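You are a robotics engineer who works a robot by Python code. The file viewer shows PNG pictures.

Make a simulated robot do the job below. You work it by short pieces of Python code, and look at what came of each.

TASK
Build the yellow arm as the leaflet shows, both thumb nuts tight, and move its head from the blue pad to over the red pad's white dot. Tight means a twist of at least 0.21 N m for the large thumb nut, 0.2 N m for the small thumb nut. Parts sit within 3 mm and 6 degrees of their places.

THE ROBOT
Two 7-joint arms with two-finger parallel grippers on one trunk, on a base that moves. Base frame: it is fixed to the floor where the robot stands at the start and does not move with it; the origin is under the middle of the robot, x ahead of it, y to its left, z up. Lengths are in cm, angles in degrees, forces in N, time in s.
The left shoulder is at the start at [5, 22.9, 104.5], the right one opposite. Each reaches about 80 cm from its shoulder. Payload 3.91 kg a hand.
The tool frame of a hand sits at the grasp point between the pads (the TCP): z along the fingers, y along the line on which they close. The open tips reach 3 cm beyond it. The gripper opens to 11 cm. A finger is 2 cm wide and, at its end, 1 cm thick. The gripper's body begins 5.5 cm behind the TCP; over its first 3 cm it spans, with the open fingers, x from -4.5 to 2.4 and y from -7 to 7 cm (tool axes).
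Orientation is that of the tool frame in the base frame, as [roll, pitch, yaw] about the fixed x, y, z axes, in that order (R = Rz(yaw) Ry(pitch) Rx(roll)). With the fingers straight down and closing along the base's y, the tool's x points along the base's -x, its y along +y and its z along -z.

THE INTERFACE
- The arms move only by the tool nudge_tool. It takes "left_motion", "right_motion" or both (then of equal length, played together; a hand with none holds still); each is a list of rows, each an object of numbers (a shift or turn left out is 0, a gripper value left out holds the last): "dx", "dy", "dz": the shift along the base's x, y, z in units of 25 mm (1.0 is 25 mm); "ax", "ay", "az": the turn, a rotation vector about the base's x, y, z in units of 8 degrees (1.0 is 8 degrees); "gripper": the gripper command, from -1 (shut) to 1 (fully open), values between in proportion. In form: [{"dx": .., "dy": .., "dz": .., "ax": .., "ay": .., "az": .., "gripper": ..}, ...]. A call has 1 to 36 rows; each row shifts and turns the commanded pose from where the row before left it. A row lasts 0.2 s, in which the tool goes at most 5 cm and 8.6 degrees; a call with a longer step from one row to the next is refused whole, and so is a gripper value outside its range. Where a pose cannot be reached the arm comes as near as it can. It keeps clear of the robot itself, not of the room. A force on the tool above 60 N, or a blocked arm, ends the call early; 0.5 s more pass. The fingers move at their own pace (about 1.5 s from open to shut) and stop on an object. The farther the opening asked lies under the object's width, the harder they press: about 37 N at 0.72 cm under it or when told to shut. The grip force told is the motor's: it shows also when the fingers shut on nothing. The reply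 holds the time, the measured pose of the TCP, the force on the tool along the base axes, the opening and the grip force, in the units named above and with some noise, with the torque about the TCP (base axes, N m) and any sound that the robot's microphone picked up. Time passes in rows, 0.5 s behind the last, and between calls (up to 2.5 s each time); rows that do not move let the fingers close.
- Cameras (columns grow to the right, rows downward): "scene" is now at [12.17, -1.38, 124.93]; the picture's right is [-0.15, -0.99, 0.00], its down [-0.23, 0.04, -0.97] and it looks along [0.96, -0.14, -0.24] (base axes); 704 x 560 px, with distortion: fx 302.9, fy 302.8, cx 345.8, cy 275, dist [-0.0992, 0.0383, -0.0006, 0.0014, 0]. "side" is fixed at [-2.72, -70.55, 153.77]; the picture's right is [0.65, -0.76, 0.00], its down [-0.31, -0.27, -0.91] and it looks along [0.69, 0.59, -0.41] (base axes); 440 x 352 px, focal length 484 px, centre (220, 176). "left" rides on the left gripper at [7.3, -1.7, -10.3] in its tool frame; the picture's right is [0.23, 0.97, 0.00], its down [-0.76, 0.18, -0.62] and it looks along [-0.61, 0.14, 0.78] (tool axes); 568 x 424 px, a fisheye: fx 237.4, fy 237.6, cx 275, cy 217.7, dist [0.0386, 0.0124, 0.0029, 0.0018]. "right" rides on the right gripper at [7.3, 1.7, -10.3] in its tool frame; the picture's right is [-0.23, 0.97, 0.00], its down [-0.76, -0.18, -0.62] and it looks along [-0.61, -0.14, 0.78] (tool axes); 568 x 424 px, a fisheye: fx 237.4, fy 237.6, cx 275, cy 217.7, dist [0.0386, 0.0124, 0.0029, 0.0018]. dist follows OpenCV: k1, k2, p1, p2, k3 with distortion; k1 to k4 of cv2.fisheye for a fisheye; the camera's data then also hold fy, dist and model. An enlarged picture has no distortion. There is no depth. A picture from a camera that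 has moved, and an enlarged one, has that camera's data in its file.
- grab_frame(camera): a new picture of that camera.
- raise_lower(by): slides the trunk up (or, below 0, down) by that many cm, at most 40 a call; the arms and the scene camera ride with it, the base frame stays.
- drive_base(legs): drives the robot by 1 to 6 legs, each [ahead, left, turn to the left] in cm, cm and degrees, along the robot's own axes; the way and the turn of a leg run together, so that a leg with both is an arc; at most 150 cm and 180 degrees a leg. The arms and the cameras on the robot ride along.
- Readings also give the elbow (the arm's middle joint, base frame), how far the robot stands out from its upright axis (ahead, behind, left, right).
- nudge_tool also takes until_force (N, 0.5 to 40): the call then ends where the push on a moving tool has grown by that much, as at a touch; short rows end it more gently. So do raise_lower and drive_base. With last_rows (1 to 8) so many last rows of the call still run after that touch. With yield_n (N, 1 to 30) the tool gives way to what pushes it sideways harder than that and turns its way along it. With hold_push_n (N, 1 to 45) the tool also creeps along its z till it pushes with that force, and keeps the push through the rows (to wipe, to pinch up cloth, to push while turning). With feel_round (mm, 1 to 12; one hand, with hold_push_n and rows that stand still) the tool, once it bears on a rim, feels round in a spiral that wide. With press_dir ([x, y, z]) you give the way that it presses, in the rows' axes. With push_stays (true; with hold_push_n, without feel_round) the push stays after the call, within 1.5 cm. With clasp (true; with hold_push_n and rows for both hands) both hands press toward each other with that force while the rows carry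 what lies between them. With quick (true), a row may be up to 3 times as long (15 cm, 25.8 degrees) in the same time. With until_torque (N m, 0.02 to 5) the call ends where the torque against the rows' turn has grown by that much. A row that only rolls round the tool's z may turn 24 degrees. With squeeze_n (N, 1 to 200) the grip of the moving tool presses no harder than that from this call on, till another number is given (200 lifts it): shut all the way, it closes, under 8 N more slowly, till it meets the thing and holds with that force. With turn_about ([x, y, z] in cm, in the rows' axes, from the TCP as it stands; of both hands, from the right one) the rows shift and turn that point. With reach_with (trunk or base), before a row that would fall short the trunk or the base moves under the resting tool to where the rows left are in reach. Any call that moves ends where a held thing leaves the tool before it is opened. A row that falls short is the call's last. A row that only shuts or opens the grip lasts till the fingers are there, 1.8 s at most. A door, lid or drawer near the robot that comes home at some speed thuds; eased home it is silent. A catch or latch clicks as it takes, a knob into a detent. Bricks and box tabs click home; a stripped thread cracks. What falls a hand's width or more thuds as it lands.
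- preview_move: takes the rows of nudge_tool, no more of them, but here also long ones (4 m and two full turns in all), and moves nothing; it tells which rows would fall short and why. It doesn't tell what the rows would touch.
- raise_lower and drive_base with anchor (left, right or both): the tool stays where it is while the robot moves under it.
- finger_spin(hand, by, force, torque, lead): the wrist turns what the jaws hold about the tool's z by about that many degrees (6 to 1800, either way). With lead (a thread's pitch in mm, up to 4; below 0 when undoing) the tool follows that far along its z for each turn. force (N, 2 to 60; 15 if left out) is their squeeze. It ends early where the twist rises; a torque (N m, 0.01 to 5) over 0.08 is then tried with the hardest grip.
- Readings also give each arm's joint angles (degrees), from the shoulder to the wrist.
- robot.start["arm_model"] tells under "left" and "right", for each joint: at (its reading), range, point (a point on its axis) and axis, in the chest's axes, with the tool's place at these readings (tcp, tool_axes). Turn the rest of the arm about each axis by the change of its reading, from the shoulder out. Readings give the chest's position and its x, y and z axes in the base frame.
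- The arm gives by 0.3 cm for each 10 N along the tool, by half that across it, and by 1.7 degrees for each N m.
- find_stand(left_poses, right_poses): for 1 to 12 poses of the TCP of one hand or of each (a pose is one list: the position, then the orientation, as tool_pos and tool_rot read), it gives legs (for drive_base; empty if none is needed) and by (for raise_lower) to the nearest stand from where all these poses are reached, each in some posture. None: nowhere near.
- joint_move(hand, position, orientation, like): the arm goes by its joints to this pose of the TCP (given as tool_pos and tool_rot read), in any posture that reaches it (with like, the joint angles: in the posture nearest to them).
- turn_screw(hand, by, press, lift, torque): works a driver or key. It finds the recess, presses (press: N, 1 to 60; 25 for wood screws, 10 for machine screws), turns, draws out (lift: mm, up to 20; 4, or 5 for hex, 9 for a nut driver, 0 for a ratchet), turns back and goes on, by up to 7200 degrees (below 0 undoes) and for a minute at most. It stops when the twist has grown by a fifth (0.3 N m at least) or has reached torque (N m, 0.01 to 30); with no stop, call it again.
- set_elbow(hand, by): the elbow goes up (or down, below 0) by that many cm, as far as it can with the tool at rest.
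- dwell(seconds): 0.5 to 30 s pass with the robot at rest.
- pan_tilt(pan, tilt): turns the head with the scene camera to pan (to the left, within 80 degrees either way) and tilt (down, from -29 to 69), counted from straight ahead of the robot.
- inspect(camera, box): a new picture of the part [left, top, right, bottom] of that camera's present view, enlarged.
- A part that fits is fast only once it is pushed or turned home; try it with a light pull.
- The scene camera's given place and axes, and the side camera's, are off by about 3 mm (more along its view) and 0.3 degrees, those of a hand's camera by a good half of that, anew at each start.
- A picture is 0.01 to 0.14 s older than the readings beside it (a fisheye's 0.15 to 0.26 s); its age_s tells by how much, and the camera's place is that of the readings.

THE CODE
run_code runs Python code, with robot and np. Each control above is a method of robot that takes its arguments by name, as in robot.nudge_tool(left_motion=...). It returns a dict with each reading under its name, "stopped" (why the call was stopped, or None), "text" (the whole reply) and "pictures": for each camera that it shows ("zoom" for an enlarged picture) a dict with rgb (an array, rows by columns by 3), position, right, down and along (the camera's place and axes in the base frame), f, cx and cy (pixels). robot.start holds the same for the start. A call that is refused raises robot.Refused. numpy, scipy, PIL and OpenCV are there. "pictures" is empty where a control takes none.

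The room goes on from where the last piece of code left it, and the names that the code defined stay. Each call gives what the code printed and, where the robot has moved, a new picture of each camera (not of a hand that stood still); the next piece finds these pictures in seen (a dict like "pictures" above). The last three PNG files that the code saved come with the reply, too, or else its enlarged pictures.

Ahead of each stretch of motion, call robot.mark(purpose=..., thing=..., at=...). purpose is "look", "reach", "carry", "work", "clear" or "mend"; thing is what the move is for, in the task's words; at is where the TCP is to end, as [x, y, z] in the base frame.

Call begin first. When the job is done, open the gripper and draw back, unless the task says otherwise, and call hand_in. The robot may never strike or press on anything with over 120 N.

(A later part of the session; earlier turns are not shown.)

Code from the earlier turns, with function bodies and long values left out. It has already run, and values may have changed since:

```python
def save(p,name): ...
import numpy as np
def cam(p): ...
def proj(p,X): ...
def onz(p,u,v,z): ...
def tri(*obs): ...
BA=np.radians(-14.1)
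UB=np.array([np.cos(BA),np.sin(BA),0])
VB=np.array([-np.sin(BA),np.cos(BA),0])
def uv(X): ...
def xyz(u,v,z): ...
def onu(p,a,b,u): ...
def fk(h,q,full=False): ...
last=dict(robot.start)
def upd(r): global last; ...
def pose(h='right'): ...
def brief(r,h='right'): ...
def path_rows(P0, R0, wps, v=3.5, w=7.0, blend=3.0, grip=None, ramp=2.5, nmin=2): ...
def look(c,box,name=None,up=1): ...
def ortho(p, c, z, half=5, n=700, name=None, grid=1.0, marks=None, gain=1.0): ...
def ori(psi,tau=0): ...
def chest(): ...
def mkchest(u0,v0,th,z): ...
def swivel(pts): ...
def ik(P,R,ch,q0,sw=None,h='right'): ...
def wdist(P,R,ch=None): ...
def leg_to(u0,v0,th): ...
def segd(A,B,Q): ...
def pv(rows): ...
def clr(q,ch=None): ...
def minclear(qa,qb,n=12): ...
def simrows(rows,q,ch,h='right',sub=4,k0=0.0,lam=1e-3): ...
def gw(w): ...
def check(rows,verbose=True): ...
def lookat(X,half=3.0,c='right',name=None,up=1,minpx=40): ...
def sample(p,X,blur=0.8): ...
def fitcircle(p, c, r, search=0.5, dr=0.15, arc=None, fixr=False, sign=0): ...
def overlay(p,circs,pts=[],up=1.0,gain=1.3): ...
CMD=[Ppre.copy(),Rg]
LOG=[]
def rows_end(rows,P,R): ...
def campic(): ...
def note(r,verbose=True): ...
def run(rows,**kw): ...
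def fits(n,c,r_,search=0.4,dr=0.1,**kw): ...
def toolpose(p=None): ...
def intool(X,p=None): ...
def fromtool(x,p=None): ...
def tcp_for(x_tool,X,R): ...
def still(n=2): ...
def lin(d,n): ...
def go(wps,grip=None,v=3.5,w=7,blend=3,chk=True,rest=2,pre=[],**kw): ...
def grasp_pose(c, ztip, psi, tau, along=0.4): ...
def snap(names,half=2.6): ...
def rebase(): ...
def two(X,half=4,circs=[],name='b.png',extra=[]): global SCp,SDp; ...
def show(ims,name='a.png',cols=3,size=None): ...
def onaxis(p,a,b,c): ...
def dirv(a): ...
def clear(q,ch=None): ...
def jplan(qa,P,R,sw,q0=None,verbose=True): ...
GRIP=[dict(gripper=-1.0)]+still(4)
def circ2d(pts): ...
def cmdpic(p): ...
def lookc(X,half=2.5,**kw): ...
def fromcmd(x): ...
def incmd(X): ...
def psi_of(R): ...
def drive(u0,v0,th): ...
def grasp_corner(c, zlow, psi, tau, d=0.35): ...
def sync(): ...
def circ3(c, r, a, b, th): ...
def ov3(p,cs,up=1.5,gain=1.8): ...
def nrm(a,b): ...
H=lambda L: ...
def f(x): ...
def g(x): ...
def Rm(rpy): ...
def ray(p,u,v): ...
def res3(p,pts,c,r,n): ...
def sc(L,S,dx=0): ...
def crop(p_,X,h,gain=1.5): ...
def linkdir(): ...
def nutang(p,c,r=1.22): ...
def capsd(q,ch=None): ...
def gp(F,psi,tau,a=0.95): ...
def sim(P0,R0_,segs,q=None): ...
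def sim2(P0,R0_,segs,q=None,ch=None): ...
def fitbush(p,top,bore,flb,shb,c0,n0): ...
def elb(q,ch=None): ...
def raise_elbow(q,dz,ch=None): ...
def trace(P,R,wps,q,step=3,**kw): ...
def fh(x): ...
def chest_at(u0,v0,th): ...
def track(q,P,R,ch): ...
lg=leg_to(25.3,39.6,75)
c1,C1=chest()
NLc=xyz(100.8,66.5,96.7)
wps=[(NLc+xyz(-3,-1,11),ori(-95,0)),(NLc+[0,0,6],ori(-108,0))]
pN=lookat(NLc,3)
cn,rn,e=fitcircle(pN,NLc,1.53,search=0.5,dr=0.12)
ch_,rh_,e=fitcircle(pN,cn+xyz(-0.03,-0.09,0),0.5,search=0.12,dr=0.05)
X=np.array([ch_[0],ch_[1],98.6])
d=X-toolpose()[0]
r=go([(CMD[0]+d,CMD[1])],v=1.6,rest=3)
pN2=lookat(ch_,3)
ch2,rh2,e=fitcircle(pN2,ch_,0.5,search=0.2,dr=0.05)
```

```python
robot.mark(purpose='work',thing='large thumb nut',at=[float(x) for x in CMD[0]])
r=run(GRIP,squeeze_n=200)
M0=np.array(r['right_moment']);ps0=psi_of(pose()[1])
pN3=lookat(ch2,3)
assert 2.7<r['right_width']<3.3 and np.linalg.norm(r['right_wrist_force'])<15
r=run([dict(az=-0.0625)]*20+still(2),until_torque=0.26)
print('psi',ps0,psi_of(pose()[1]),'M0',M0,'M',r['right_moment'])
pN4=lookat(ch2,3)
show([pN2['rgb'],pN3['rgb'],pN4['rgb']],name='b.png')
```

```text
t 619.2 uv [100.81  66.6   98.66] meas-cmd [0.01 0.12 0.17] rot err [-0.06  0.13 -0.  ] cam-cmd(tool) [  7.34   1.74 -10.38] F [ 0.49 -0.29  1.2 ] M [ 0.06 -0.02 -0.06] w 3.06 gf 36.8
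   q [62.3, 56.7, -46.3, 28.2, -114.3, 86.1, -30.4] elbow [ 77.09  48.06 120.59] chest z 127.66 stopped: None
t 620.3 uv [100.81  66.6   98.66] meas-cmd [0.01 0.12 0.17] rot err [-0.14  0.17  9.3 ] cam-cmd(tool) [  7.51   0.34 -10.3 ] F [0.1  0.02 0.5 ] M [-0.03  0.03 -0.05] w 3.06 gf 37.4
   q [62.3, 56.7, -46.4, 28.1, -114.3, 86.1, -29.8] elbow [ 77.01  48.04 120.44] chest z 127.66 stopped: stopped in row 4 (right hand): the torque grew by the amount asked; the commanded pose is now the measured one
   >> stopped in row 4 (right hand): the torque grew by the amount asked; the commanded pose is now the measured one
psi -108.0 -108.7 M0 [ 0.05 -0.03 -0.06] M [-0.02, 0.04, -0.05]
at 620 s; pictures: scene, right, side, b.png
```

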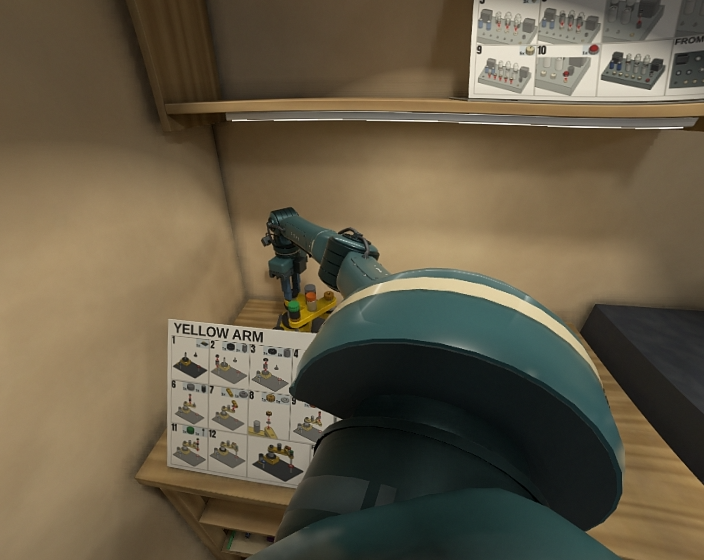

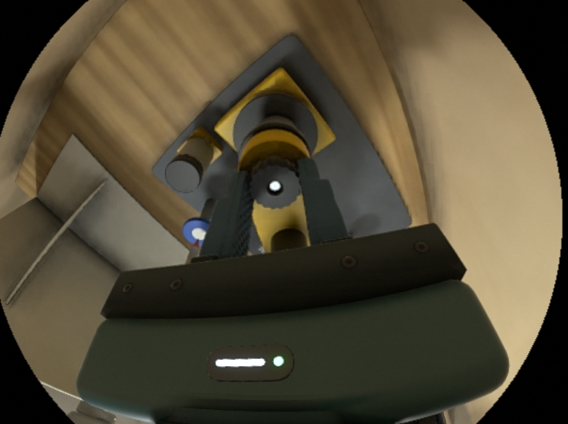

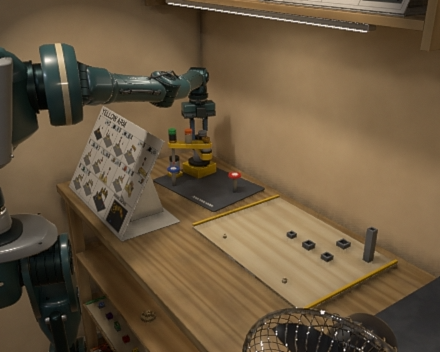

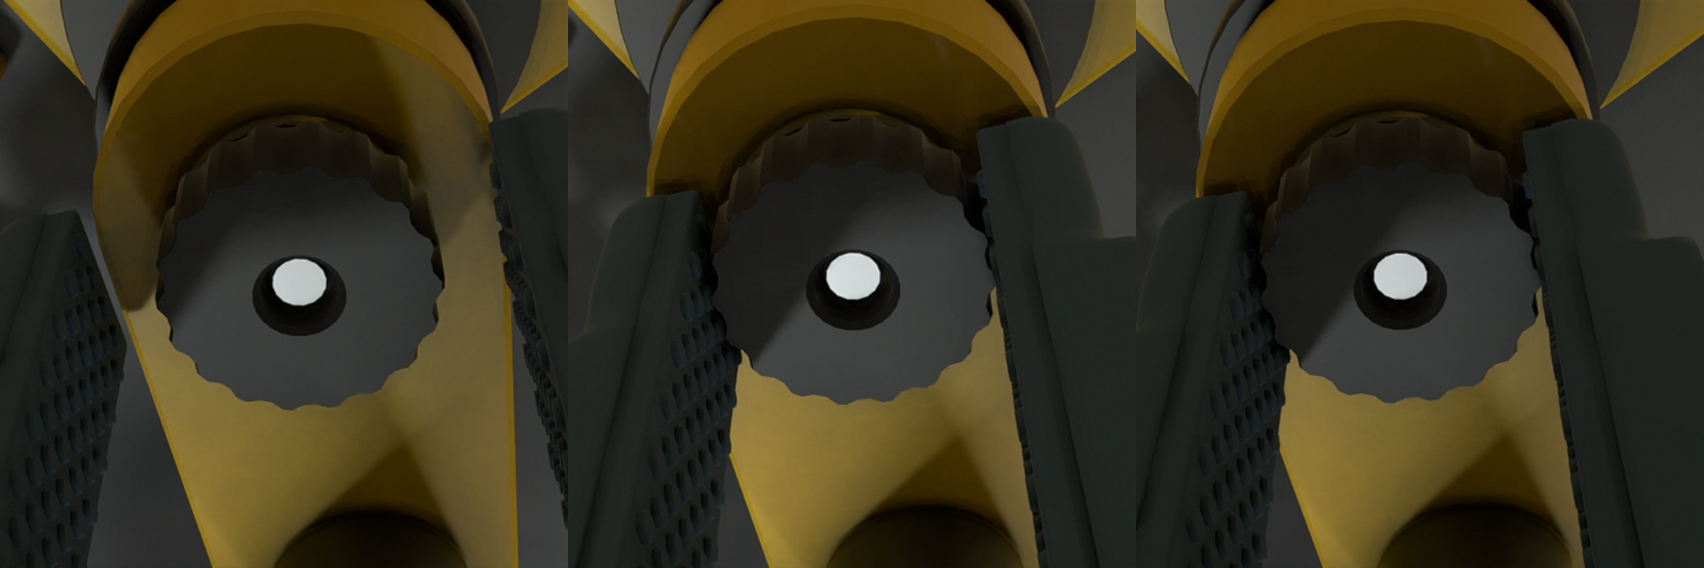

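```python
sync()
r=run([dict(az=-0.25/8)]*4+still(3),until_torque=0.40)
print('psi',psi_of(pose()[1]),'M',r['right_moment'])
print(r['text'])
```

```text
t 622.2 uv [100.81  66.6   98.66] meas-cmd [0.07 0.01 0.07] rot err [-0.09  0.02  0.57] cam-cmd(tool) [  7.14   1.63 -10.39] F [-0.02 -0.32  0.  ] M [-0.01  0.06  0.11] w 3.06 gf 37.0
   q [62.3, 56.7, -46.4, 28.1, -114.3, 86.1, -29.3] elbow [ 77.2   48.04 120.47] chest z 127.66 stopped: None
psi -109.10000000000001 M [0.0, 0.06, 0.11]
clock: 622.2
left_tool_pos: [21.97, 72.17, 112.5]
left_tool_rot: [-179.9, 0.1, -119.1]
left_wrist_force: [0.1, 0.0, 0.1]
left_mean force: [-0.01, -0.35, -0.14]
left_moment: [0.01, 0.03, 0.02]
left_width: 11.02
left_finger_force: 0.2
left_joint angles: [115.5, 83.1, -107.3, 138.6, -82.2, 93.0, -124.7]
left_elbow: [-7.66, 67.21, 129.69]
right_tool_pos: [114.0, 40.03, 98.66]
right_tool_rot: [-179.9, 0.2, 56.8]
right_wrist_force: [-0.1, -0.3, 0.0]
right_mean force: [0.26, 0.12, 0.1]
right_moment: [0.0, 0.06, 0.11]
right_width: 3.06
right_finger_force: 37.0
right_joint angles: [62.3, 56.7, -46.4, 28.1, -114.3, 86.1, -29.3]
right_elbow: [86.58, 27.78, 120.47]
right joints allow a turn about the tool's z of: [200.0, -140.0]
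trunk travel left (down, up): [-49.8, 0.5]
robot x, y, heading: [34.26, 32.03, 60.8]
stands out: [55.7, 29.5, 59.7, 71.7]
chest position: [34.04, 32.13, 127.66]
chest axes: [[0.4867, 0.8736, 0.0], [-0.8736, 0.4867, 0.0], [0.0, 0.0, 1.0]]
head pan, tilt: [-67.9, 32.0]
at 622 s; pictures: scene, side
```

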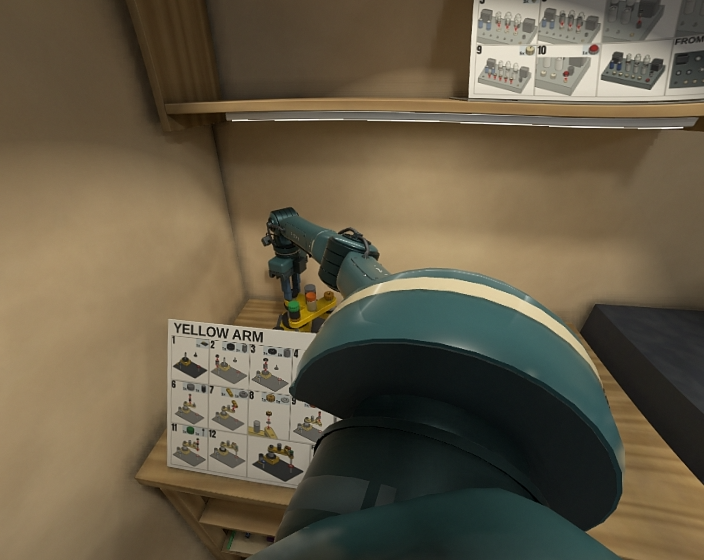

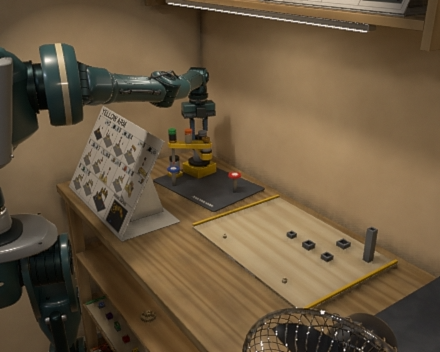

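```python
r=run([dict(az=-0.28/8)]*4+still(2),until_torque=0.28)
print('psi',psi_of(pose()[1]),'M',r['right_moment'])
pN5=lookat(ch2,3)
show([pN3['rgb'],pN4['rgb'],pN5['rgb']],name='b.png')
```

```text
t 623.9 uv [100.81  66.6   98.66] meas-cmd [0.07 0.01 0.07] rot err [ 0.   -0.02  0.49] cam-cmd(tool) [  7.19   1.69 -10.3 ] F [-0.39  0.31  1.  ] M [ 0.   -0.02  0.12] w 3.06 gf 36.9
   q [62.3, 56.7, -46.3, 28.2, -114.3, 86.1, -28.2] elbow [ 77.2   48.04 120.47] chest z 127.66 stopped: None
psi -110.30000000000001 M [0.0, -0.02, 0.12]
at 624 s; pictures: scene, side, b.png
```

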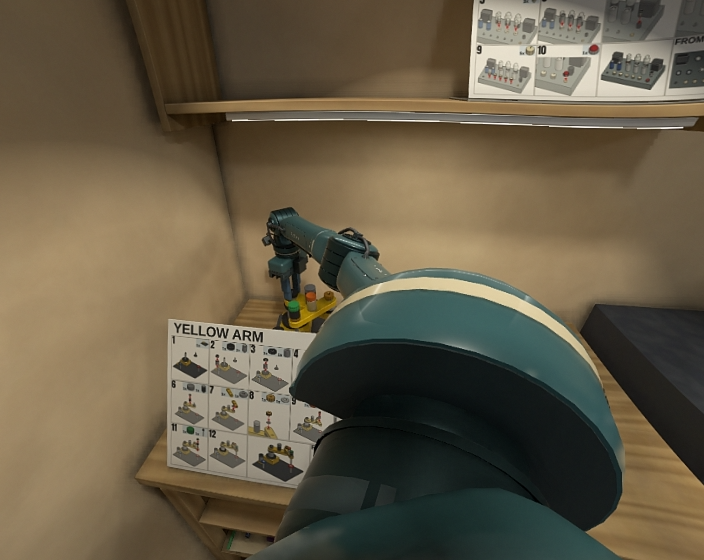

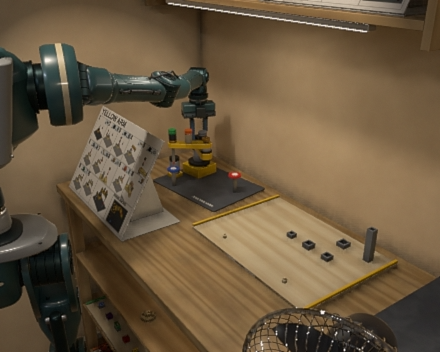

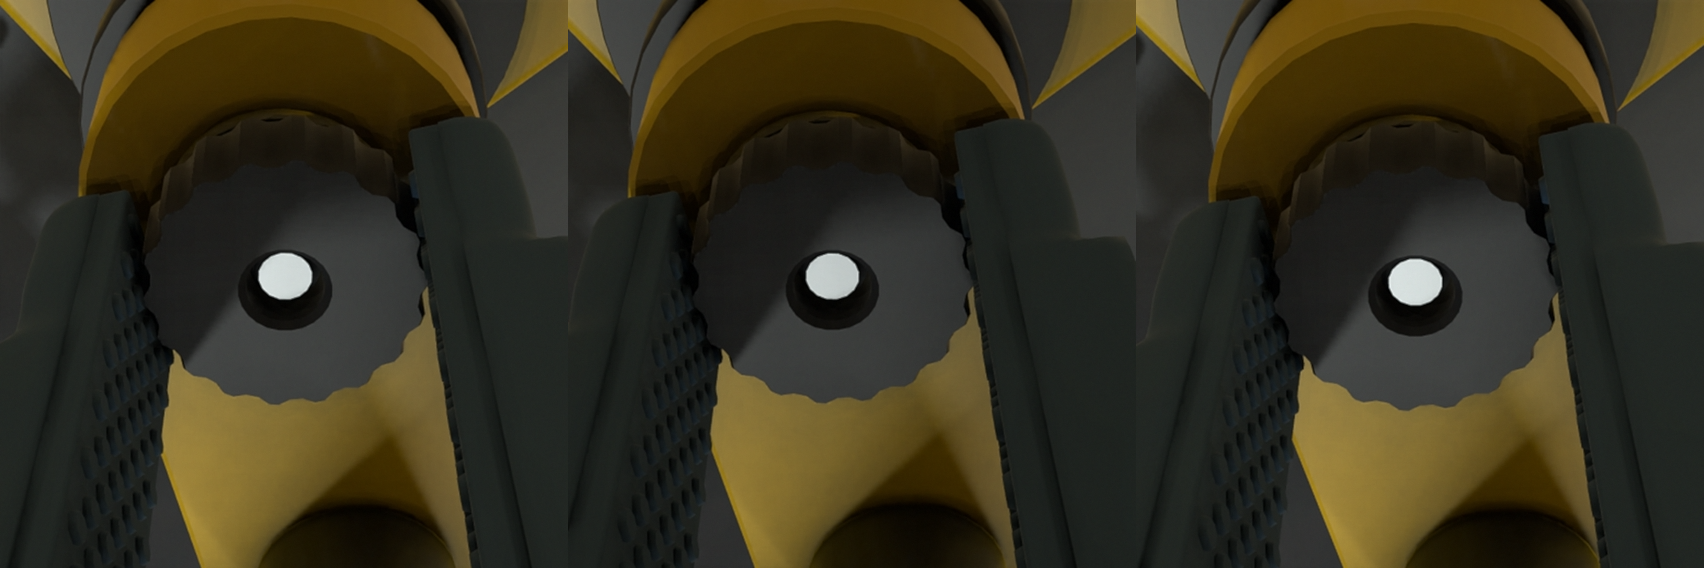

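```python
def flute(p,c0_,r0,arc,k=18,rh=0.515):
    c,_,_=fitcircle(p,c0_,rh,search=0.25,dr=0.03)
    th=np.radians(np.arange(arc[0],arc[1],0.5));rs=np.linspace(r0-0.2,r0+0.2,161)
    D=np.cos(th)[:,None]*UB+np.sin(th)[:,None]*VB
    im=sample(p,c+rs[None,:,None]*D[:,None,:],0.5).astype(float);y=im[...,0]+im[...,1]-2*im[...,2]
    y=(y-y[:,:15].mean(1,keepdims=True))/(y[:,-15:].mean(1,keepdims=True)-y[:,:15].mean(1,keepdims=True))
    e=rs[-1]-np.clip(y,0,1).mean(1)*0.4
    A=np.c_[np.ones_like(th),np.cos(th),np.sin(th),np.cos(k*th),np.sin(k*th)];x=np.linalg.lstsq(A,e,rcond=None)[0]
    return c,np.degrees(np.arctan2(x[4],x[3]))/k,np.hypot(x[3],x[4]),np.std(A@x-e)
def edge(p,c,ang,side,z,rng=(1.6,3.6),w0=2.0):
    a=np.radians(ang);d=np.cos(a)*UB+np.sin(a)*VB;n=-np.sin(a)*UB+np.cos(a)*VB
    s=np.linspace(*rng,60);t=np.linspace(w0-0.35,w0+0.35,141)*side
    X=np.array([c[0],c[1],z])+s[:,None,None]*d+t[None,:,None]*n
    im=sample(p,X,0.5).astype(float);y=im[...,0]+im[...,1]-2*im[...,2]
    g=np.abs(np.gradient(y,axis=1));g=np.maximum(g-0.5*g.max(1,keepdims=True),0);e=(g*t).sum(1)/g.sum(1)
    f=np.polyfit(s,e,1);return round(ang+np.degrees(np.arctan(f[0])),2),round(f[1],2),round(np.std(np.polyval(f,s)-e),3)
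for nm,p in [('open',pN2),('grip',pN3),('stop',pN4),('held',pN5)]:
    c,ph,am,er=flute(p,ch2,1.53,(-160,-60))
    Tp=toolpose(p)[1] if False else None
    print(nm,uv(c),'flute',round(ph,2),round(am,3),round(er,3),'edge',edge(p,c,-110.8,-1,95.0,rng=(3.0,4.2),w0=1.95))
def orth(p,c,half=2.6,n=600):
    s=np.linspace(-half,half,n);a=np.radians(-110.8);d=np.cos(a)*UB+np.sin(a)*VB;nn=-np.sin(a)*UB+np.cos(a)*VB
    return np.clip(sample(p,c+s[:,None,None]*d+s[None,:,None]*nn)*1.8,0,255).astype(np.uint8)
show([orth(p,flute(p,ch2,1.53,(-160,-60))[0]) for p in (pN3,pN4,pN5)],name='b.png')
```

```text
open [100.83  66.49  96.7 ] flute -5.87 0.037 0.006 edge (np.float64(-109.74), np.float64(-2.34), np.float64(0.006))
grip [100.84  66.49  96.7 ] flute -5.83 0.038 0.007 edge (np.float64(-110.2), np.float64(-2.32), np.float64(0.008))
stop [100.68  66.62  96.7 ] flute -6.5 0.037 0.006 edge (np.float64(-111.47), np.float64(-2.24), np.float64(0.012))
held [100.75  66.46  96.7 ] flute -8.08 0.038 0.006 edge (np.float64(-109.45), np.float64(-2.37), np.float64(0.002))
at 624 s; pictures: b.png
```

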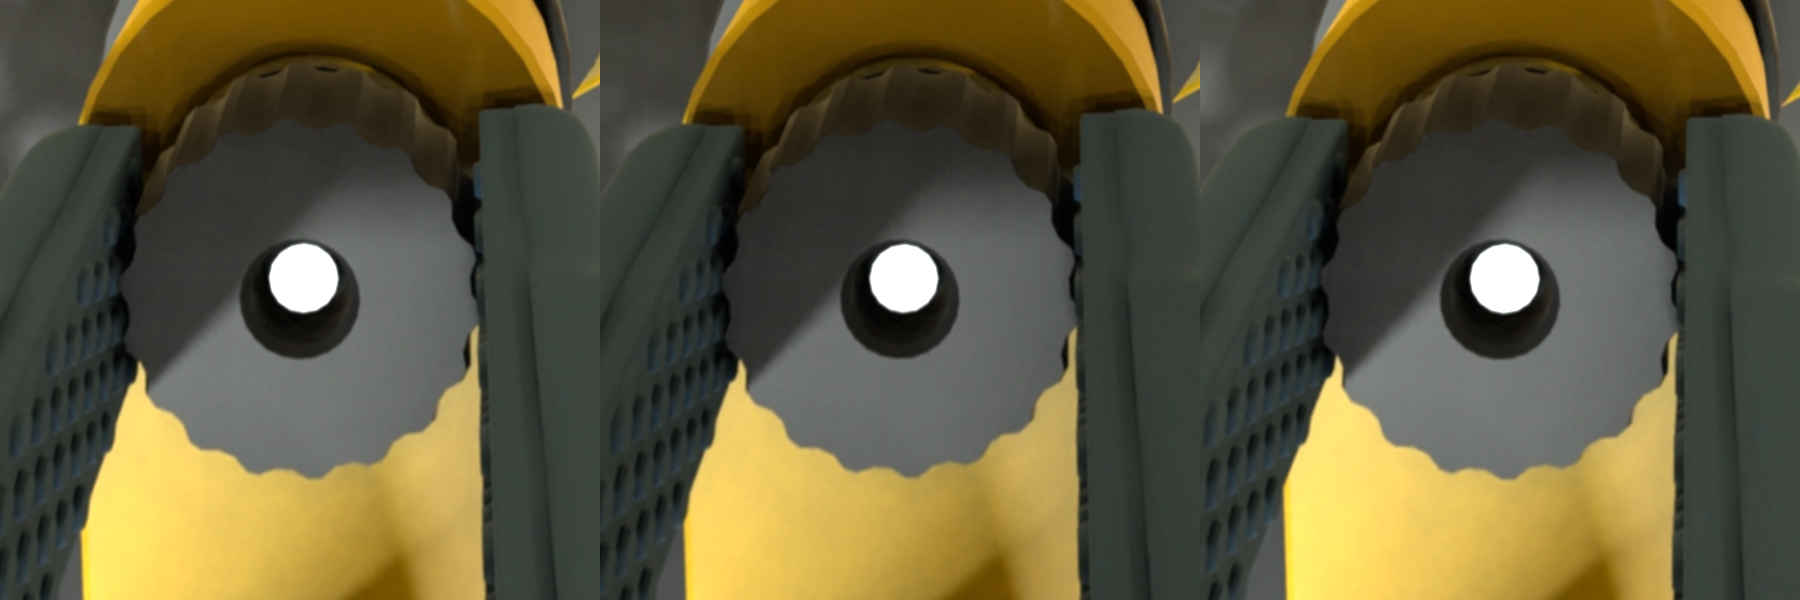

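```python
for i in range(3):
    r=upd(robot.dwell(seconds=0.5));print(r['clock'],r['right_moment'],r['right_joint angles'][-1],psi_of(pose()[1]),r['left_moment'])
p=lookat(ch2,3);print(flute(p,ch2,1.53,(-160,-60))[1:])
print([(round(psi_of(l['R']),1)) for l in LOG[-8:]])
```

```text
624.4 [0.0, -0.01, 0.06] -28.1 -110.30000000000001 [-0.01, 0.01, 0.0]
624.9 [0.0, -0.01, 0.12] -28.1 -110.30000000000001 [-0.02, 0.01, 0.0]
625.4 [0.01, -0.03, 0.09] -28.1 -110.30000000000001 [0.05, 0.01, 0.0]
(np.float64(-8.100476889895354), np.float64(0.03773779578605605), np.float64(0.006265304251203348))
[np.float64(-60.0), np.float64(-59.9), np.float64(-108.0), np.float64(-108.0), np.float64(-108.0), np.float64(-108.7), np.float64(-109.1), np.float64(-110.3)]
at 625 s; pictures: scene, side, 1491_zoom.png
```

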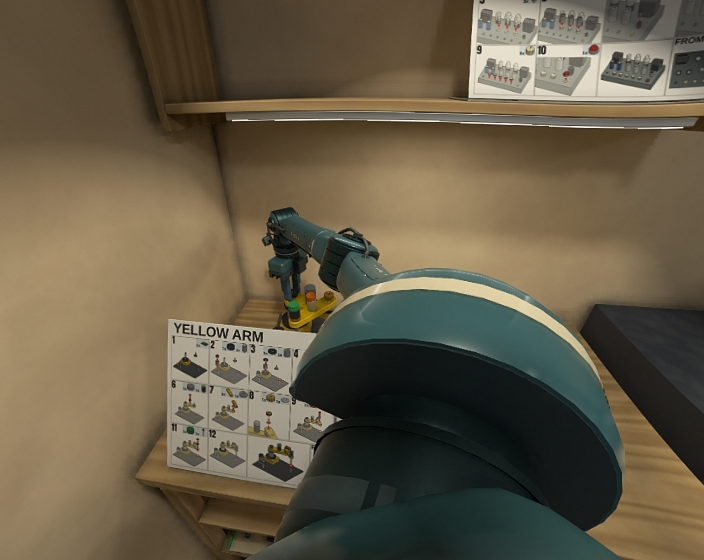

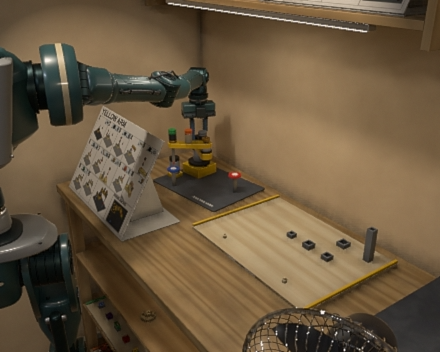

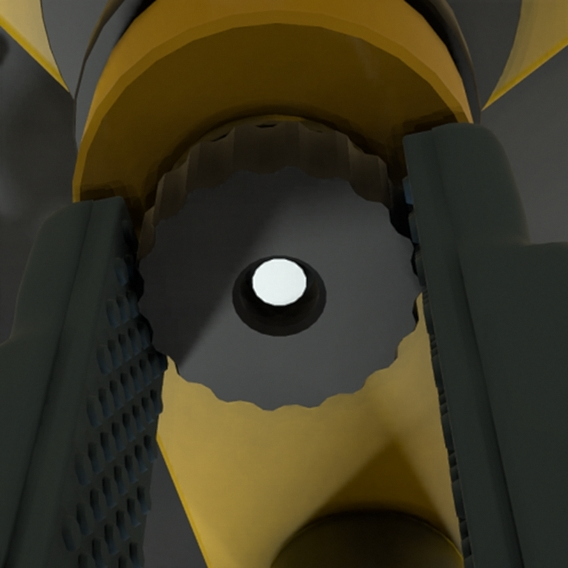

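```python
r=run([dict(az=-0.08/8)]*25,until_torque=0.14)
print('psi',psi_of(pose()[1]),'M',r['right_moment'])
p=lookat(ch2,3);print(flute(p,ch2,1.53,(-160,-60))[1:])
```

```text
t 632.5 uv [100.81  66.6   98.66] meas-cmd [0.07 0.01 0.07] rot err [-0.   -0.02  0.69] cam-cmd(tool) [  7.27   1.64 -10.34] F [-0.39 -0.1  -0.1 ] M [ 0.03 -0.    0.14] w 3.06 gf 36.9
   q [62.2, 56.7, -46.3, 28.2, -114.3, 86.1, -26.2] elbow [ 77.2   48.04 120.47] chest z 127.66 stopped: None
psi -112.1 M [0.03, -0.01, 0.14]
(np.float64(9.850843560442065), np.float64(0.03794715062434733), np.float64(0.006331589027245049))
at 633 s; pictures: scene, side, 1496_zoom.png
```

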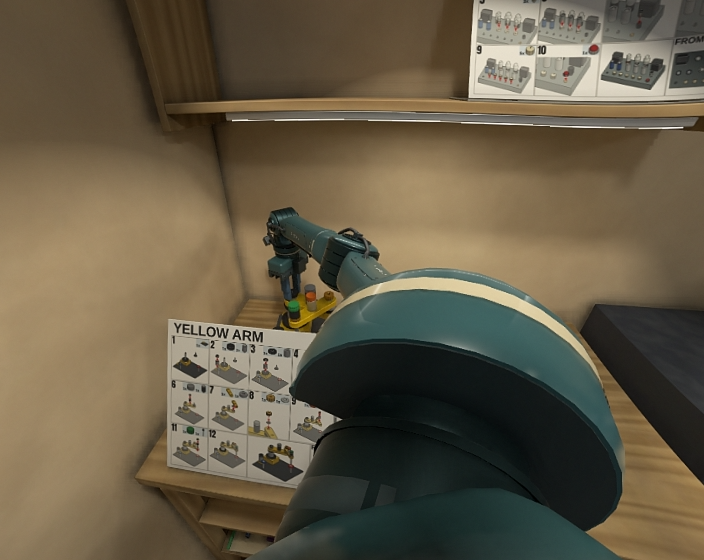

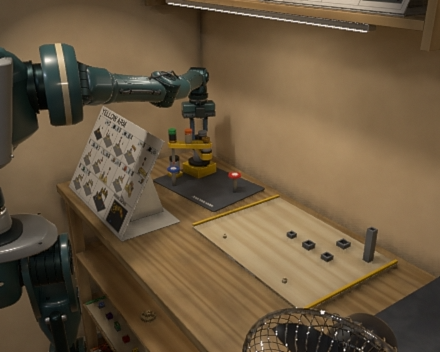

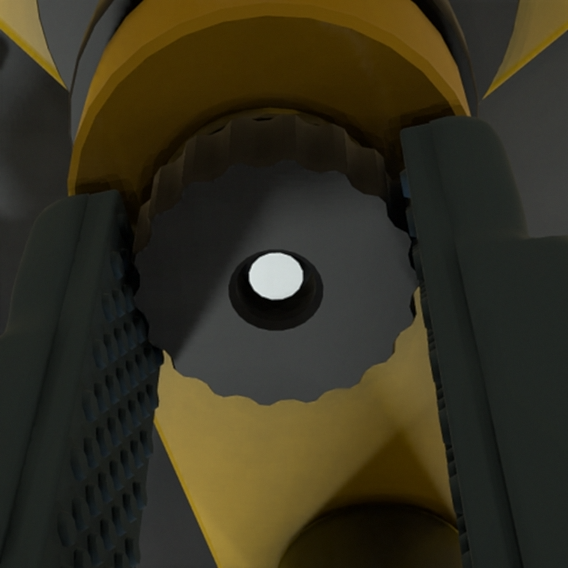

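```python
r=run([dict(az=-0.3/8)]*20,until_torque=0.18)
print('psi',psi_of(pose()[1]),'M',r['right_moment'])
p=lookat(ch2,3);print(flute(p,ch2,1.53,(-160,-60))[1:])
```

```text
t 638.6 uv [100.8   66.59  98.65] meas-cmd [0.06 0.01 0.06] rot err [0.13 0.02 0.89] cam-cmd(tool) [  7.26   1.75 -10.26] F [ 0.31  0.39 -0.8 ] M [-0.    0.01  0.28] w 3.06 gf 37.6
   q [62.2, 56.7, -46.1, 28.3, -114.4, 86.2, -20.5] elbow [ 77.2   48.04 120.47] chest z 127.66 stopped: None
psi -117.89999999999999 M [0.0, 0.01, 0.28]
(np.float64(4.4192070344302135), np.float64(0.03969634280255847), np.float64(0.005638702861620796))
at 639 s; pictures: scene, right, side, 1501_zoom.png
```

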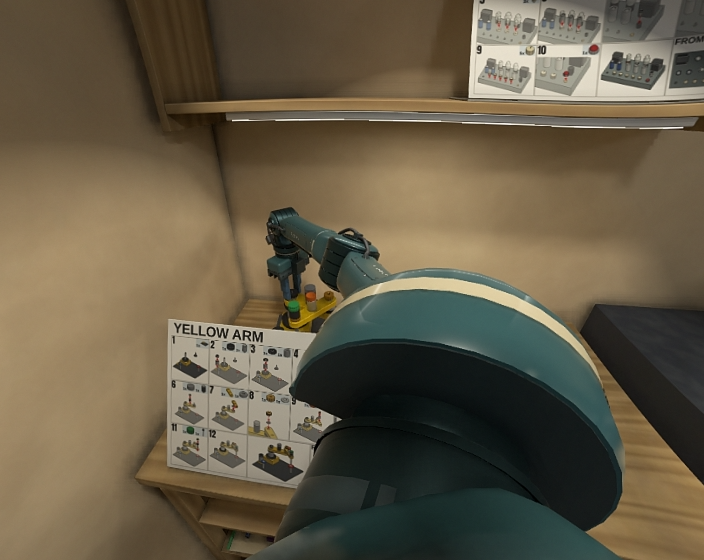

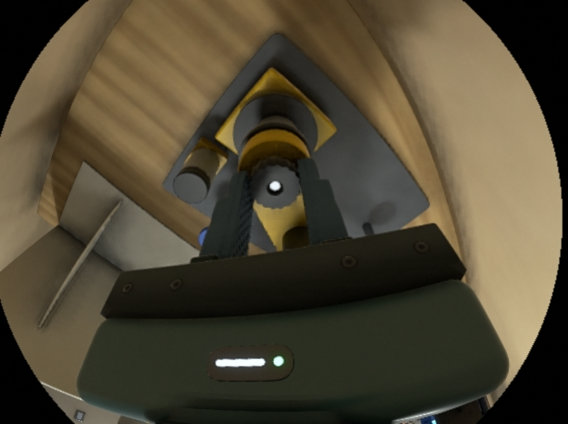

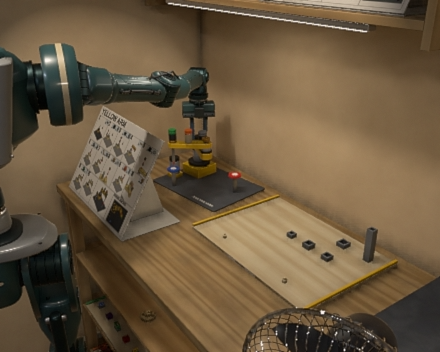

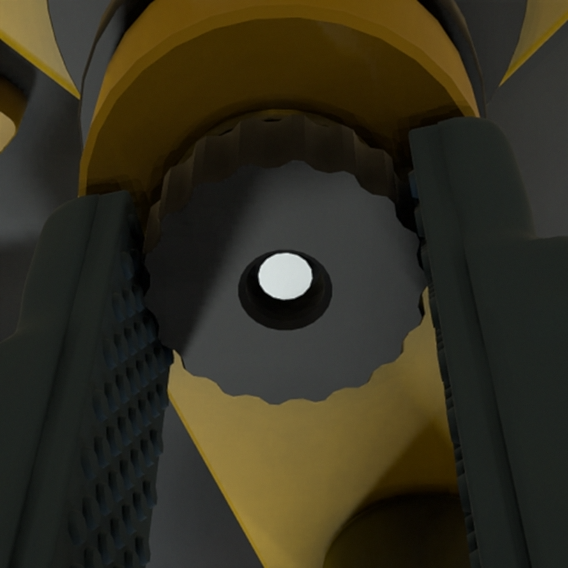

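```python
for i in range(3):
    r=upd(robot.dwell(seconds=0.5));print(r['clock'],r['right_moment'],r['right_joint angles'][-1],psi_of(pose()[1]))
```

```text
639.1 [0.01, 0.01, 0.17] -20.2 -118.2
639.6 [-0.02, -0.02, 0.09] -20.2 -118.2
640.1 [0.02, 0.0, 0.11] -20.1 -118.30000000000003
at 640 s; pictures: scene, side
```

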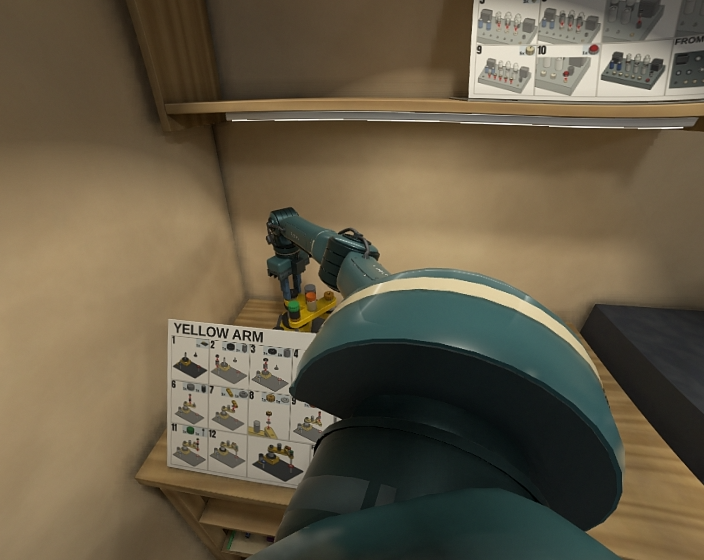

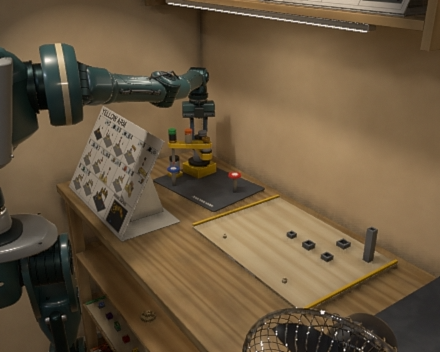

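```python
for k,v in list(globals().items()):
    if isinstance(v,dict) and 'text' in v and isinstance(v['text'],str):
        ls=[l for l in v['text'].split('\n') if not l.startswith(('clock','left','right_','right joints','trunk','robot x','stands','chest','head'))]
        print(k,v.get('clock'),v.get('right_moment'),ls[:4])
print(len(LOG))
E=[]
for a,b in zip(LOG[:-1],LOG[1:]):
    dz=np.degrees((b['cmdR']*a['cmdR'].inv()).as_rotvec())[2];e=np.degrees((b['R']*b['cmdR'].inv()).as_rotvec())[2]
    if abs(dz)>3: E.append((round(dz),round(e,2)))
print(E)
```

```text
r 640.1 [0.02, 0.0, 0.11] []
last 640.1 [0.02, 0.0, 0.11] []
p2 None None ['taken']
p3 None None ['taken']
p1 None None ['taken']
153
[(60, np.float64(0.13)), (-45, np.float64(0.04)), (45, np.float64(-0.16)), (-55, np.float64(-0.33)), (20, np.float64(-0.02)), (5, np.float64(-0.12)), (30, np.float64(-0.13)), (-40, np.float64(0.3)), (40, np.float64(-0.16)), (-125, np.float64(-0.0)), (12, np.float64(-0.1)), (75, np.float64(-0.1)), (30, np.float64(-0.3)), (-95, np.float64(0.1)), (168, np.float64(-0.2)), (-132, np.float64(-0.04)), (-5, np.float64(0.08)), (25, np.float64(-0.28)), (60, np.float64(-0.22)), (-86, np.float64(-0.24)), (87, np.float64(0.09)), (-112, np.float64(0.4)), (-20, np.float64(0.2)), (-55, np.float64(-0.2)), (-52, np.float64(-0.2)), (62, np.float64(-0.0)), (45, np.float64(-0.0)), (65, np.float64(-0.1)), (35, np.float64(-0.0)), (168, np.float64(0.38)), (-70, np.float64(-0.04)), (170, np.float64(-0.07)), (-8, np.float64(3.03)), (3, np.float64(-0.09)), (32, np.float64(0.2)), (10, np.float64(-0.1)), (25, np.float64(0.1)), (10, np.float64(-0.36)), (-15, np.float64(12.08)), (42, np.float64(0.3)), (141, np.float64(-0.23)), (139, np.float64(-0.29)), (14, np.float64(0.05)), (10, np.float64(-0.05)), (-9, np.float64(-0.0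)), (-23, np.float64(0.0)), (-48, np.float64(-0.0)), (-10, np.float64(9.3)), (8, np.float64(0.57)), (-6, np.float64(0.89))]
at 640 s; pictures: none, as the robot has not moved
```

```python
p=lookat(ch2,3);f0=flute(p,ch2,1.53,(-160,-60))[1];print(f0)
r=run([dict(az=-0.8/8)]*7,until_torque=0.32)
print('psi',psi_of(pose()[1]),'M',r['right_moment'])
p=lookat(ch2,3);print(flute(p,ch2,1.53,(-160,-60))[1:])
```

```text
4.177371147489029
t 642.8 uv [100.8   66.59  98.65] meas-cmd [0.06 0.01 0.06] rot err [ 0.08 -0.07  1.09] cam-cmd(tool) [  7.18   1.65 -10.36] F [ 0.41  0.41 -0.2 ] M [0.01 0.02 0.35] w 3.06 gf 36.7
   q [62.1, 56.7, -45.9, 28.3, -114.5, 86.2, -15.1] elbow [ 77.2   48.04 120.47] chest z 127.66 stopped: None
psi -123.29999999999998 M [0.02, 0.02, 0.35]
(np.float64(-0.9349565925185969), np.float64(0.0392472891931188), np.float64(0.00590849848004428))
at 643 s; pictures: scene, right, side, 1508_zoom.png, 1512_zoom.png
```

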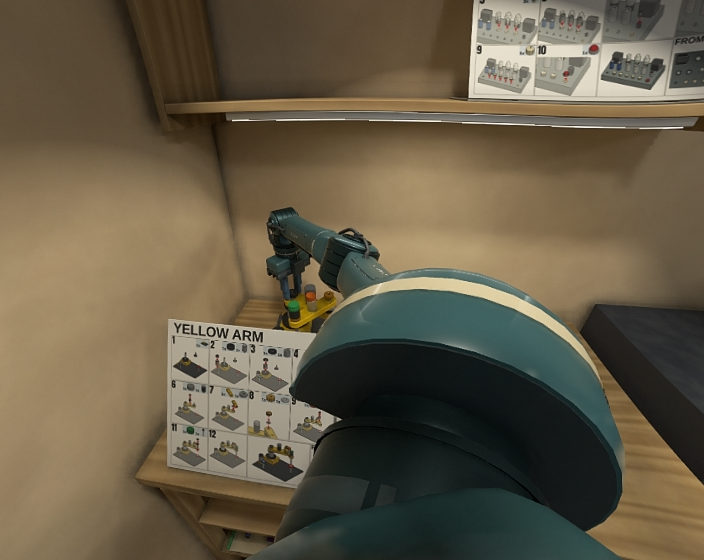

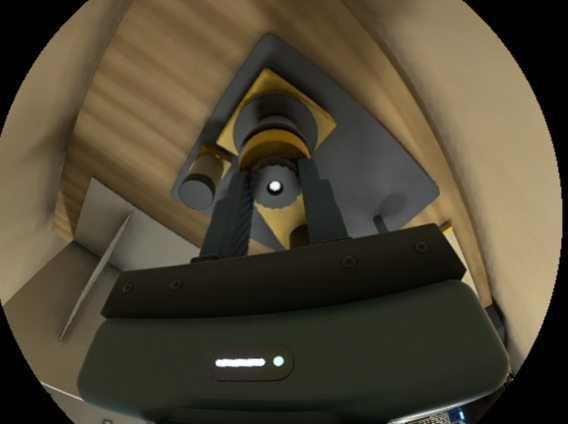

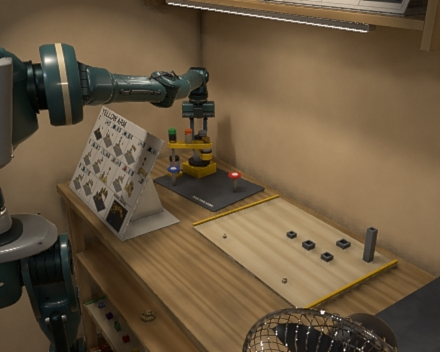

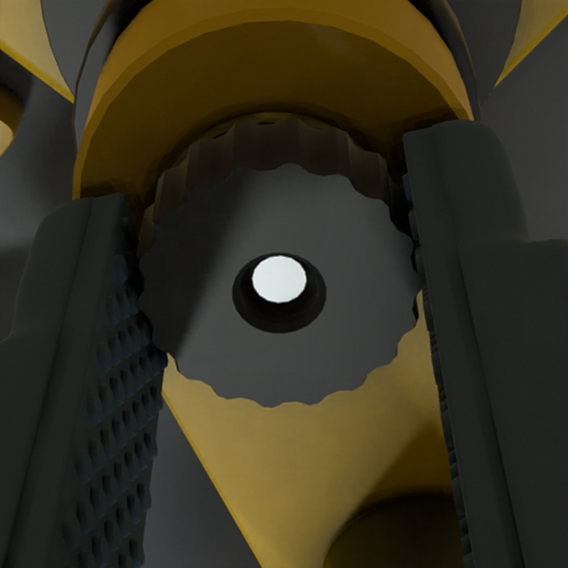

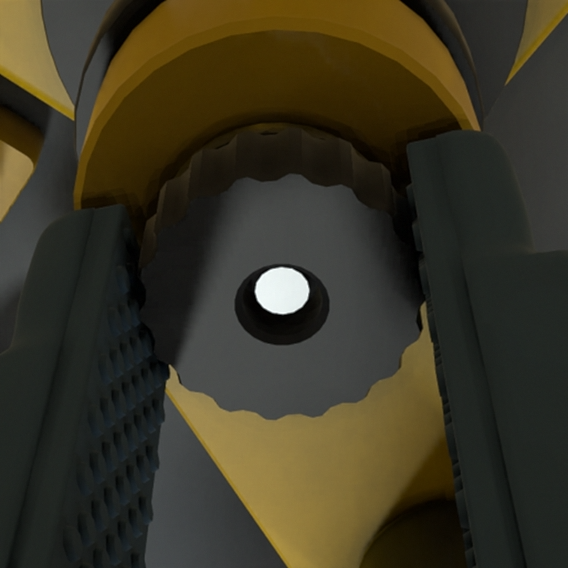

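```python
POST=np.array([100.75,66.55]);STUD=np.array([96.44,55.3]);HEAD=np.array([87.63,61.97]);RED=np.array([101.45,46.17])
def ik2(H,L1,L2):
    d=H-POST;D=np.linalg.norm(d);a=np.arctan2(d[1],d[0]);b=np.arccos((L1**2+D**2-L2**2)/(2*L1*D));t1=a+b
    E=POST+L1*np.array([np.cos(t1),np.sin(t1)]);t2=np.arctan2(*(H-E)[::-1])%(2*np.pi);t1=(t1+np.pi)%(2*np.pi)-np.pi
    return np.degrees(t1),np.degrees(t2)
L1=np.linalg.norm(STUD-POST);L2=np.linalg.norm(HEAD-STUD);print(L1,L2,ik2(HEAD,L1,L2),ik2(RED,L1,L2))
def swing(P0,R0_,H0,H1,n=30,ramp=4):
    a0=np.array(ik2(H0,L1,L2));a1=np.array(ik2(H1,L1,L2))
    k=np.arange(n)+0.5;sp=np.minimum(1,np.minimum(k,n-k)/ramp);s=np.concatenate([[0],np.cumsum(sp)]);s/=s[-1]
    A=np.radians(a0+(a1-a0)*s[:,None]);Hs=POST+L1*np.c_[np.cos(A[:,0]),np.sin(A[:,0])]+L2*np.c_[np.cos(A[:,1]),np.sin(A[:,1])]
    rows=[]
    for i in range(n):
        d=xyz(*(Hs[i+1]-Hs[i]),0)/2.5;rows.append(dict(dx=float(d[0]),dy=float(d[1]),az=float(np.degrees(A[i+1,1]-A[i,1])/8)))
    return rows,Hs
q0=np.array(last['right_joint angles'])
for ps in (-95,-85):
    print('psi',ps)
    wps=[(CMD[0]+[0,0,8.6],CMD[1]),(xyz(*HEAD,107.5),ori(ps,0)),(xyz(*HEAD,103.7),ori(ps,0))]
    q,P,R=trace(CMD[0],CMD[1],wps,q0,step=4)
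    rows,Hs=swing(P,R,HEAD,RED);o,e=simrows(rows,q,chest(),sub=2)
    for x in list(o[::6])+[o[-1]]: print('   s',x.round(0),*elb(x),{k:float(v) for k,v in clear(x).items() if k in('leaf','wall','shelf')})
    P,R=rows_end(rows,P,R);print(e.max(),uv(P),psi_of(R))
print(Hs[::3].round(1))
```

```text
12.047348255944128 11.050113121592922 (np.float64(-110.96239145289249), np.float64(142.8708472026546)) (np.float64(-61.31189179079813), np.float64(242.61187462675284))
psi -95
    [  62.   57.  -46.   28. -114.   86.  -15.] [ 77.  48. 120.] [101.  66. 117.] {'leaf': 5.5, 'wall': 5.7, 'shelf': 15.7}
    [  65.   64.  -45.   44. -113.   98.  -10.] [ 79.  45. 123.] [100.  66. 126.] {'leaf': 8.2, 'wall': 7.2, 'shelf': 8.6}
    [ 42.  88. -44.  91. -92.  88.  -9.] [ 79.  33. 127.] [ 88.  62. 125.] {'leaf': 6.8, 'wall': 19.1, 'shelf': 9.6}
    [ 40.  87. -46.  90. -92.  83.  -9.] [ 79.  33. 126.] [ 88.  62. 123.] {'leaf': 5.7, 'wall': 19.2, 'shelf': 10.8}
  err 0.0 10
   s [ 40.  87. -46.  90. -92.  83.  -9.] [ 79.  33. 126.] [ 88.  62. 123.] {'leaf': 5.7, 'wall': 19.2, 'shelf': 10.8}
   s [ 37.  94. -49.  94. -87.  77. -25.] [ 79.  31. 129.] [ 88.  59. 123.] {'leaf': 5.9, 'wall': 19.2, 'shelf': 9.1}
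   s [ 36. 103. -56.  96. -81.  70. -55.] [ 78.  28. 133.] [ 89.  54. 123.] {'leaf': 8.2, 'wall': 18.4, 'shelf': 8.1}
   s [ 37. 107. -62.  90. -76.  67. -88.] [ 77.  27. 134.] [ 93.  50. 123.] {'leaf': 11.9, 'wall': 16.5, 'shelf': 7.8}
   s [  39.  104.  -64.   78.  -73.   69. -123.] [ 77.  27. 133.] [ 98.  47. 123.] {'leaf': 14.6, 'wall': 12.4, 'shelf': 7.3}
   s [  40.   99.  -63.   65.  -73.   73. -146.] [ 78.  29. 131.] [101.  46. 123.] {'leaf': 17.7, 'wall': 8.6, 'shelf': 7.9}
   s [  40.   99.  -63.   65.  -73.   73. -146.] [ 78.  29. 131.] [101.  46. 123.] {'leaf': 17.7, 'wall': 8.6, 'shelf': 7.9}
1.526070048119653e-10 [101.45  46.17 103.7 ] 4.741027424098174
psi -85
    [  62.   57.  -46.   28. -114.   86.  -15.] [ 77.  48. 120.] [101.  66. 117.] {'leaf': 5.5, 'wall': 5.7, 'shelf': 15.7}
    [  67.   63.  -46.   40. -115.   97.  -11.] [ 78.  46. 123.] [100.  66. 126.] {'leaf': 8.3, 'wall': 6.4, 'shelf': 8.8}
    [ 47.  82. -43.  80. -96.  93. -15.] [ 79.  36. 125.] [ 91.  63. 126.] {'leaf': 10.5, 'wall': 15.5, 'shelf': 8.2}
    [ 40.  87. -47.  90. -92.  83. -19.] [ 79.  33. 126.] [ 88.  62. 123.] {'leaf': 5.8, 'wall': 19.2, 'shelf': 10.7}
    [ 40.  87. -47.  90. -92.  83. -19.] [ 79.  33. 126.] [ 88.  62. 123.] {'leaf': 5.8, 'wall': 19.2, 'shelf': 10.7}
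  err 0.0 12
   s [ 40.  87. -47.  90. -92.  83. -19.] [ 79.  33. 126.] [ 88.  62. 123.] {'leaf': 5.8, 'wall': 19.2, 'shelf': 10.7}
   s [ 38.  94. -50.  94. -88.  77. -35.] [ 79.  31. 129.] [ 88.  59. 123.] {'leaf': 6.1, 'wall': 19.5, 'shelf': 9.1}
   s [ 36. 103. -56.  96. -81.  70. -65.] [ 78.  28. 132.] [ 89.  54. 123.] {'leaf': 8.7, 'wall': 18.9, 'shelf': 8.1}
   s [ 38. 106. -62.  90. -76.  67. -98.] [ 77.  27. 134.] [ 93.  50. 123.] {'leaf': 11.0, 'wall': 17.2, 'shelf': 7.9}
   s [  39.  104.  -65.   78.  -73.   69. -133.] [ 77.  27. 133.] [ 98.  47. 123.] {'leaf': 14.2, 'wall': 12.4, 'shelf': 7.3}
   s [  41.   99.  -63.   65.  -74.   73. -156.] [ 78.  29. 131.] [101.  46. 123.] {'leaf': 17.7, 'wall': 8.6, 'shelf': 7.9}
   s [  41.   99.  -63.   65.  -74.   73. -156.] [ 78.  29. 131.] [101.  46. 123.] {'leaf': 17.7, 'wall': 8.6, 'shelf': 7.9}
1.4739974567237692e-10 [101.45  46.17 103.7 ] 14.741027424098254
[[ 87.6  62. ]
 [ 87.6  61.1]
 [ 87.7  58.9]
 [ 88.3  56.6]
 [ 89.3  54.3]
 [ 90.8  52.1]
 [ 92.7  50.1]
 [ 95.   48.5]
 [ 97.6  47.2]
 [100.3  46.4]
 [101.4  46.2]]
at 643 s; pictures: none, as the robot has not moved
```

```python
robot.mark(purpose='clear',thing='large thumb nut',at=[float(x) for x in CMD[0]+[0,0,8.6]])
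r=run([{'gripper':gw(4.0)}])
robot.mark(purpose='reach',thing='head of the yellow arm',at=[float(x) for x in xyz(*HEAD,103.7)])
r=go([(CMD[0]+[0,0,4.0],CMD[1]),(CMD[0]+xyz(-1.0,-0.3,8.8),ori(-118,0)),(xyz(*HEAD,107.4),ori(-90,0))],v=2.8,w=7.5,blend=2.0,rest=3)
Gc=xyz(*HEAD,102.9)
pH=lookat(Gc,3);cg,rg,e=fitcircle(pH,Gc,1.24,search=0.5,dr=0.08);print('cap',uv(cg),rg,e,'tool',uv(toolpose()[0]))
two(Gc,6,circs=[(cg,rg)],extra=[overlay(pH,[(cg,rg)])])
```

```text
t 643.4 uv [100.81  66.57  98.65] meas-cmd [ 0.06 -0.01  0.06] rot err [-0.   -0.02  0.39] cam-cmd(tool) [  7.29   1.71 -10.36] F [-0.24 -1.09 -0.3 ] M [ 0.01 -0.01 -0.03] w 3.99 gf 0.0
   q [62.1, 56.7, -45.9, 28.3, -114.5, 86.2, -14.4] elbow [ 77.2   48.04 120.47] chest z 127.66 stopped: None
rows 14 clear {'leaf': 5.5, 'wall': 5.6, 'left': 11.0, 'shelf': 8.2} maxerr 0.0 q end [ 44.  88. -44.  91. -91.  89. -13.]
preview: every row is in reach
t 646.3 uv [ 87.57  61.88 107.39] meas-cmd [-0.06 -0.09 -0.01] rot err [-0.3 -0.1 -0.1] cam-cmd(tool) [  7.21   1.76 -10.31] F [ 0.44 -0.1  -0.3 ] M [-0.03 -0.02  0.  ] w 3.99 gf 0.0
   q [44.1, 87.8, -44.9, 91.3, -91.8, 89.3, -12.1] elbow [ 79.17  33.18 127.05] chest z 127.66 stopped: None
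cap [ 87.85  62.06 102.9 ] 1.2930172861198463 0.01733640786674364 tool [ 87.73  61.87 107.44]
scaled 0.7711038961038961
at 646 s; pictures: scene, right, side, b.png
```

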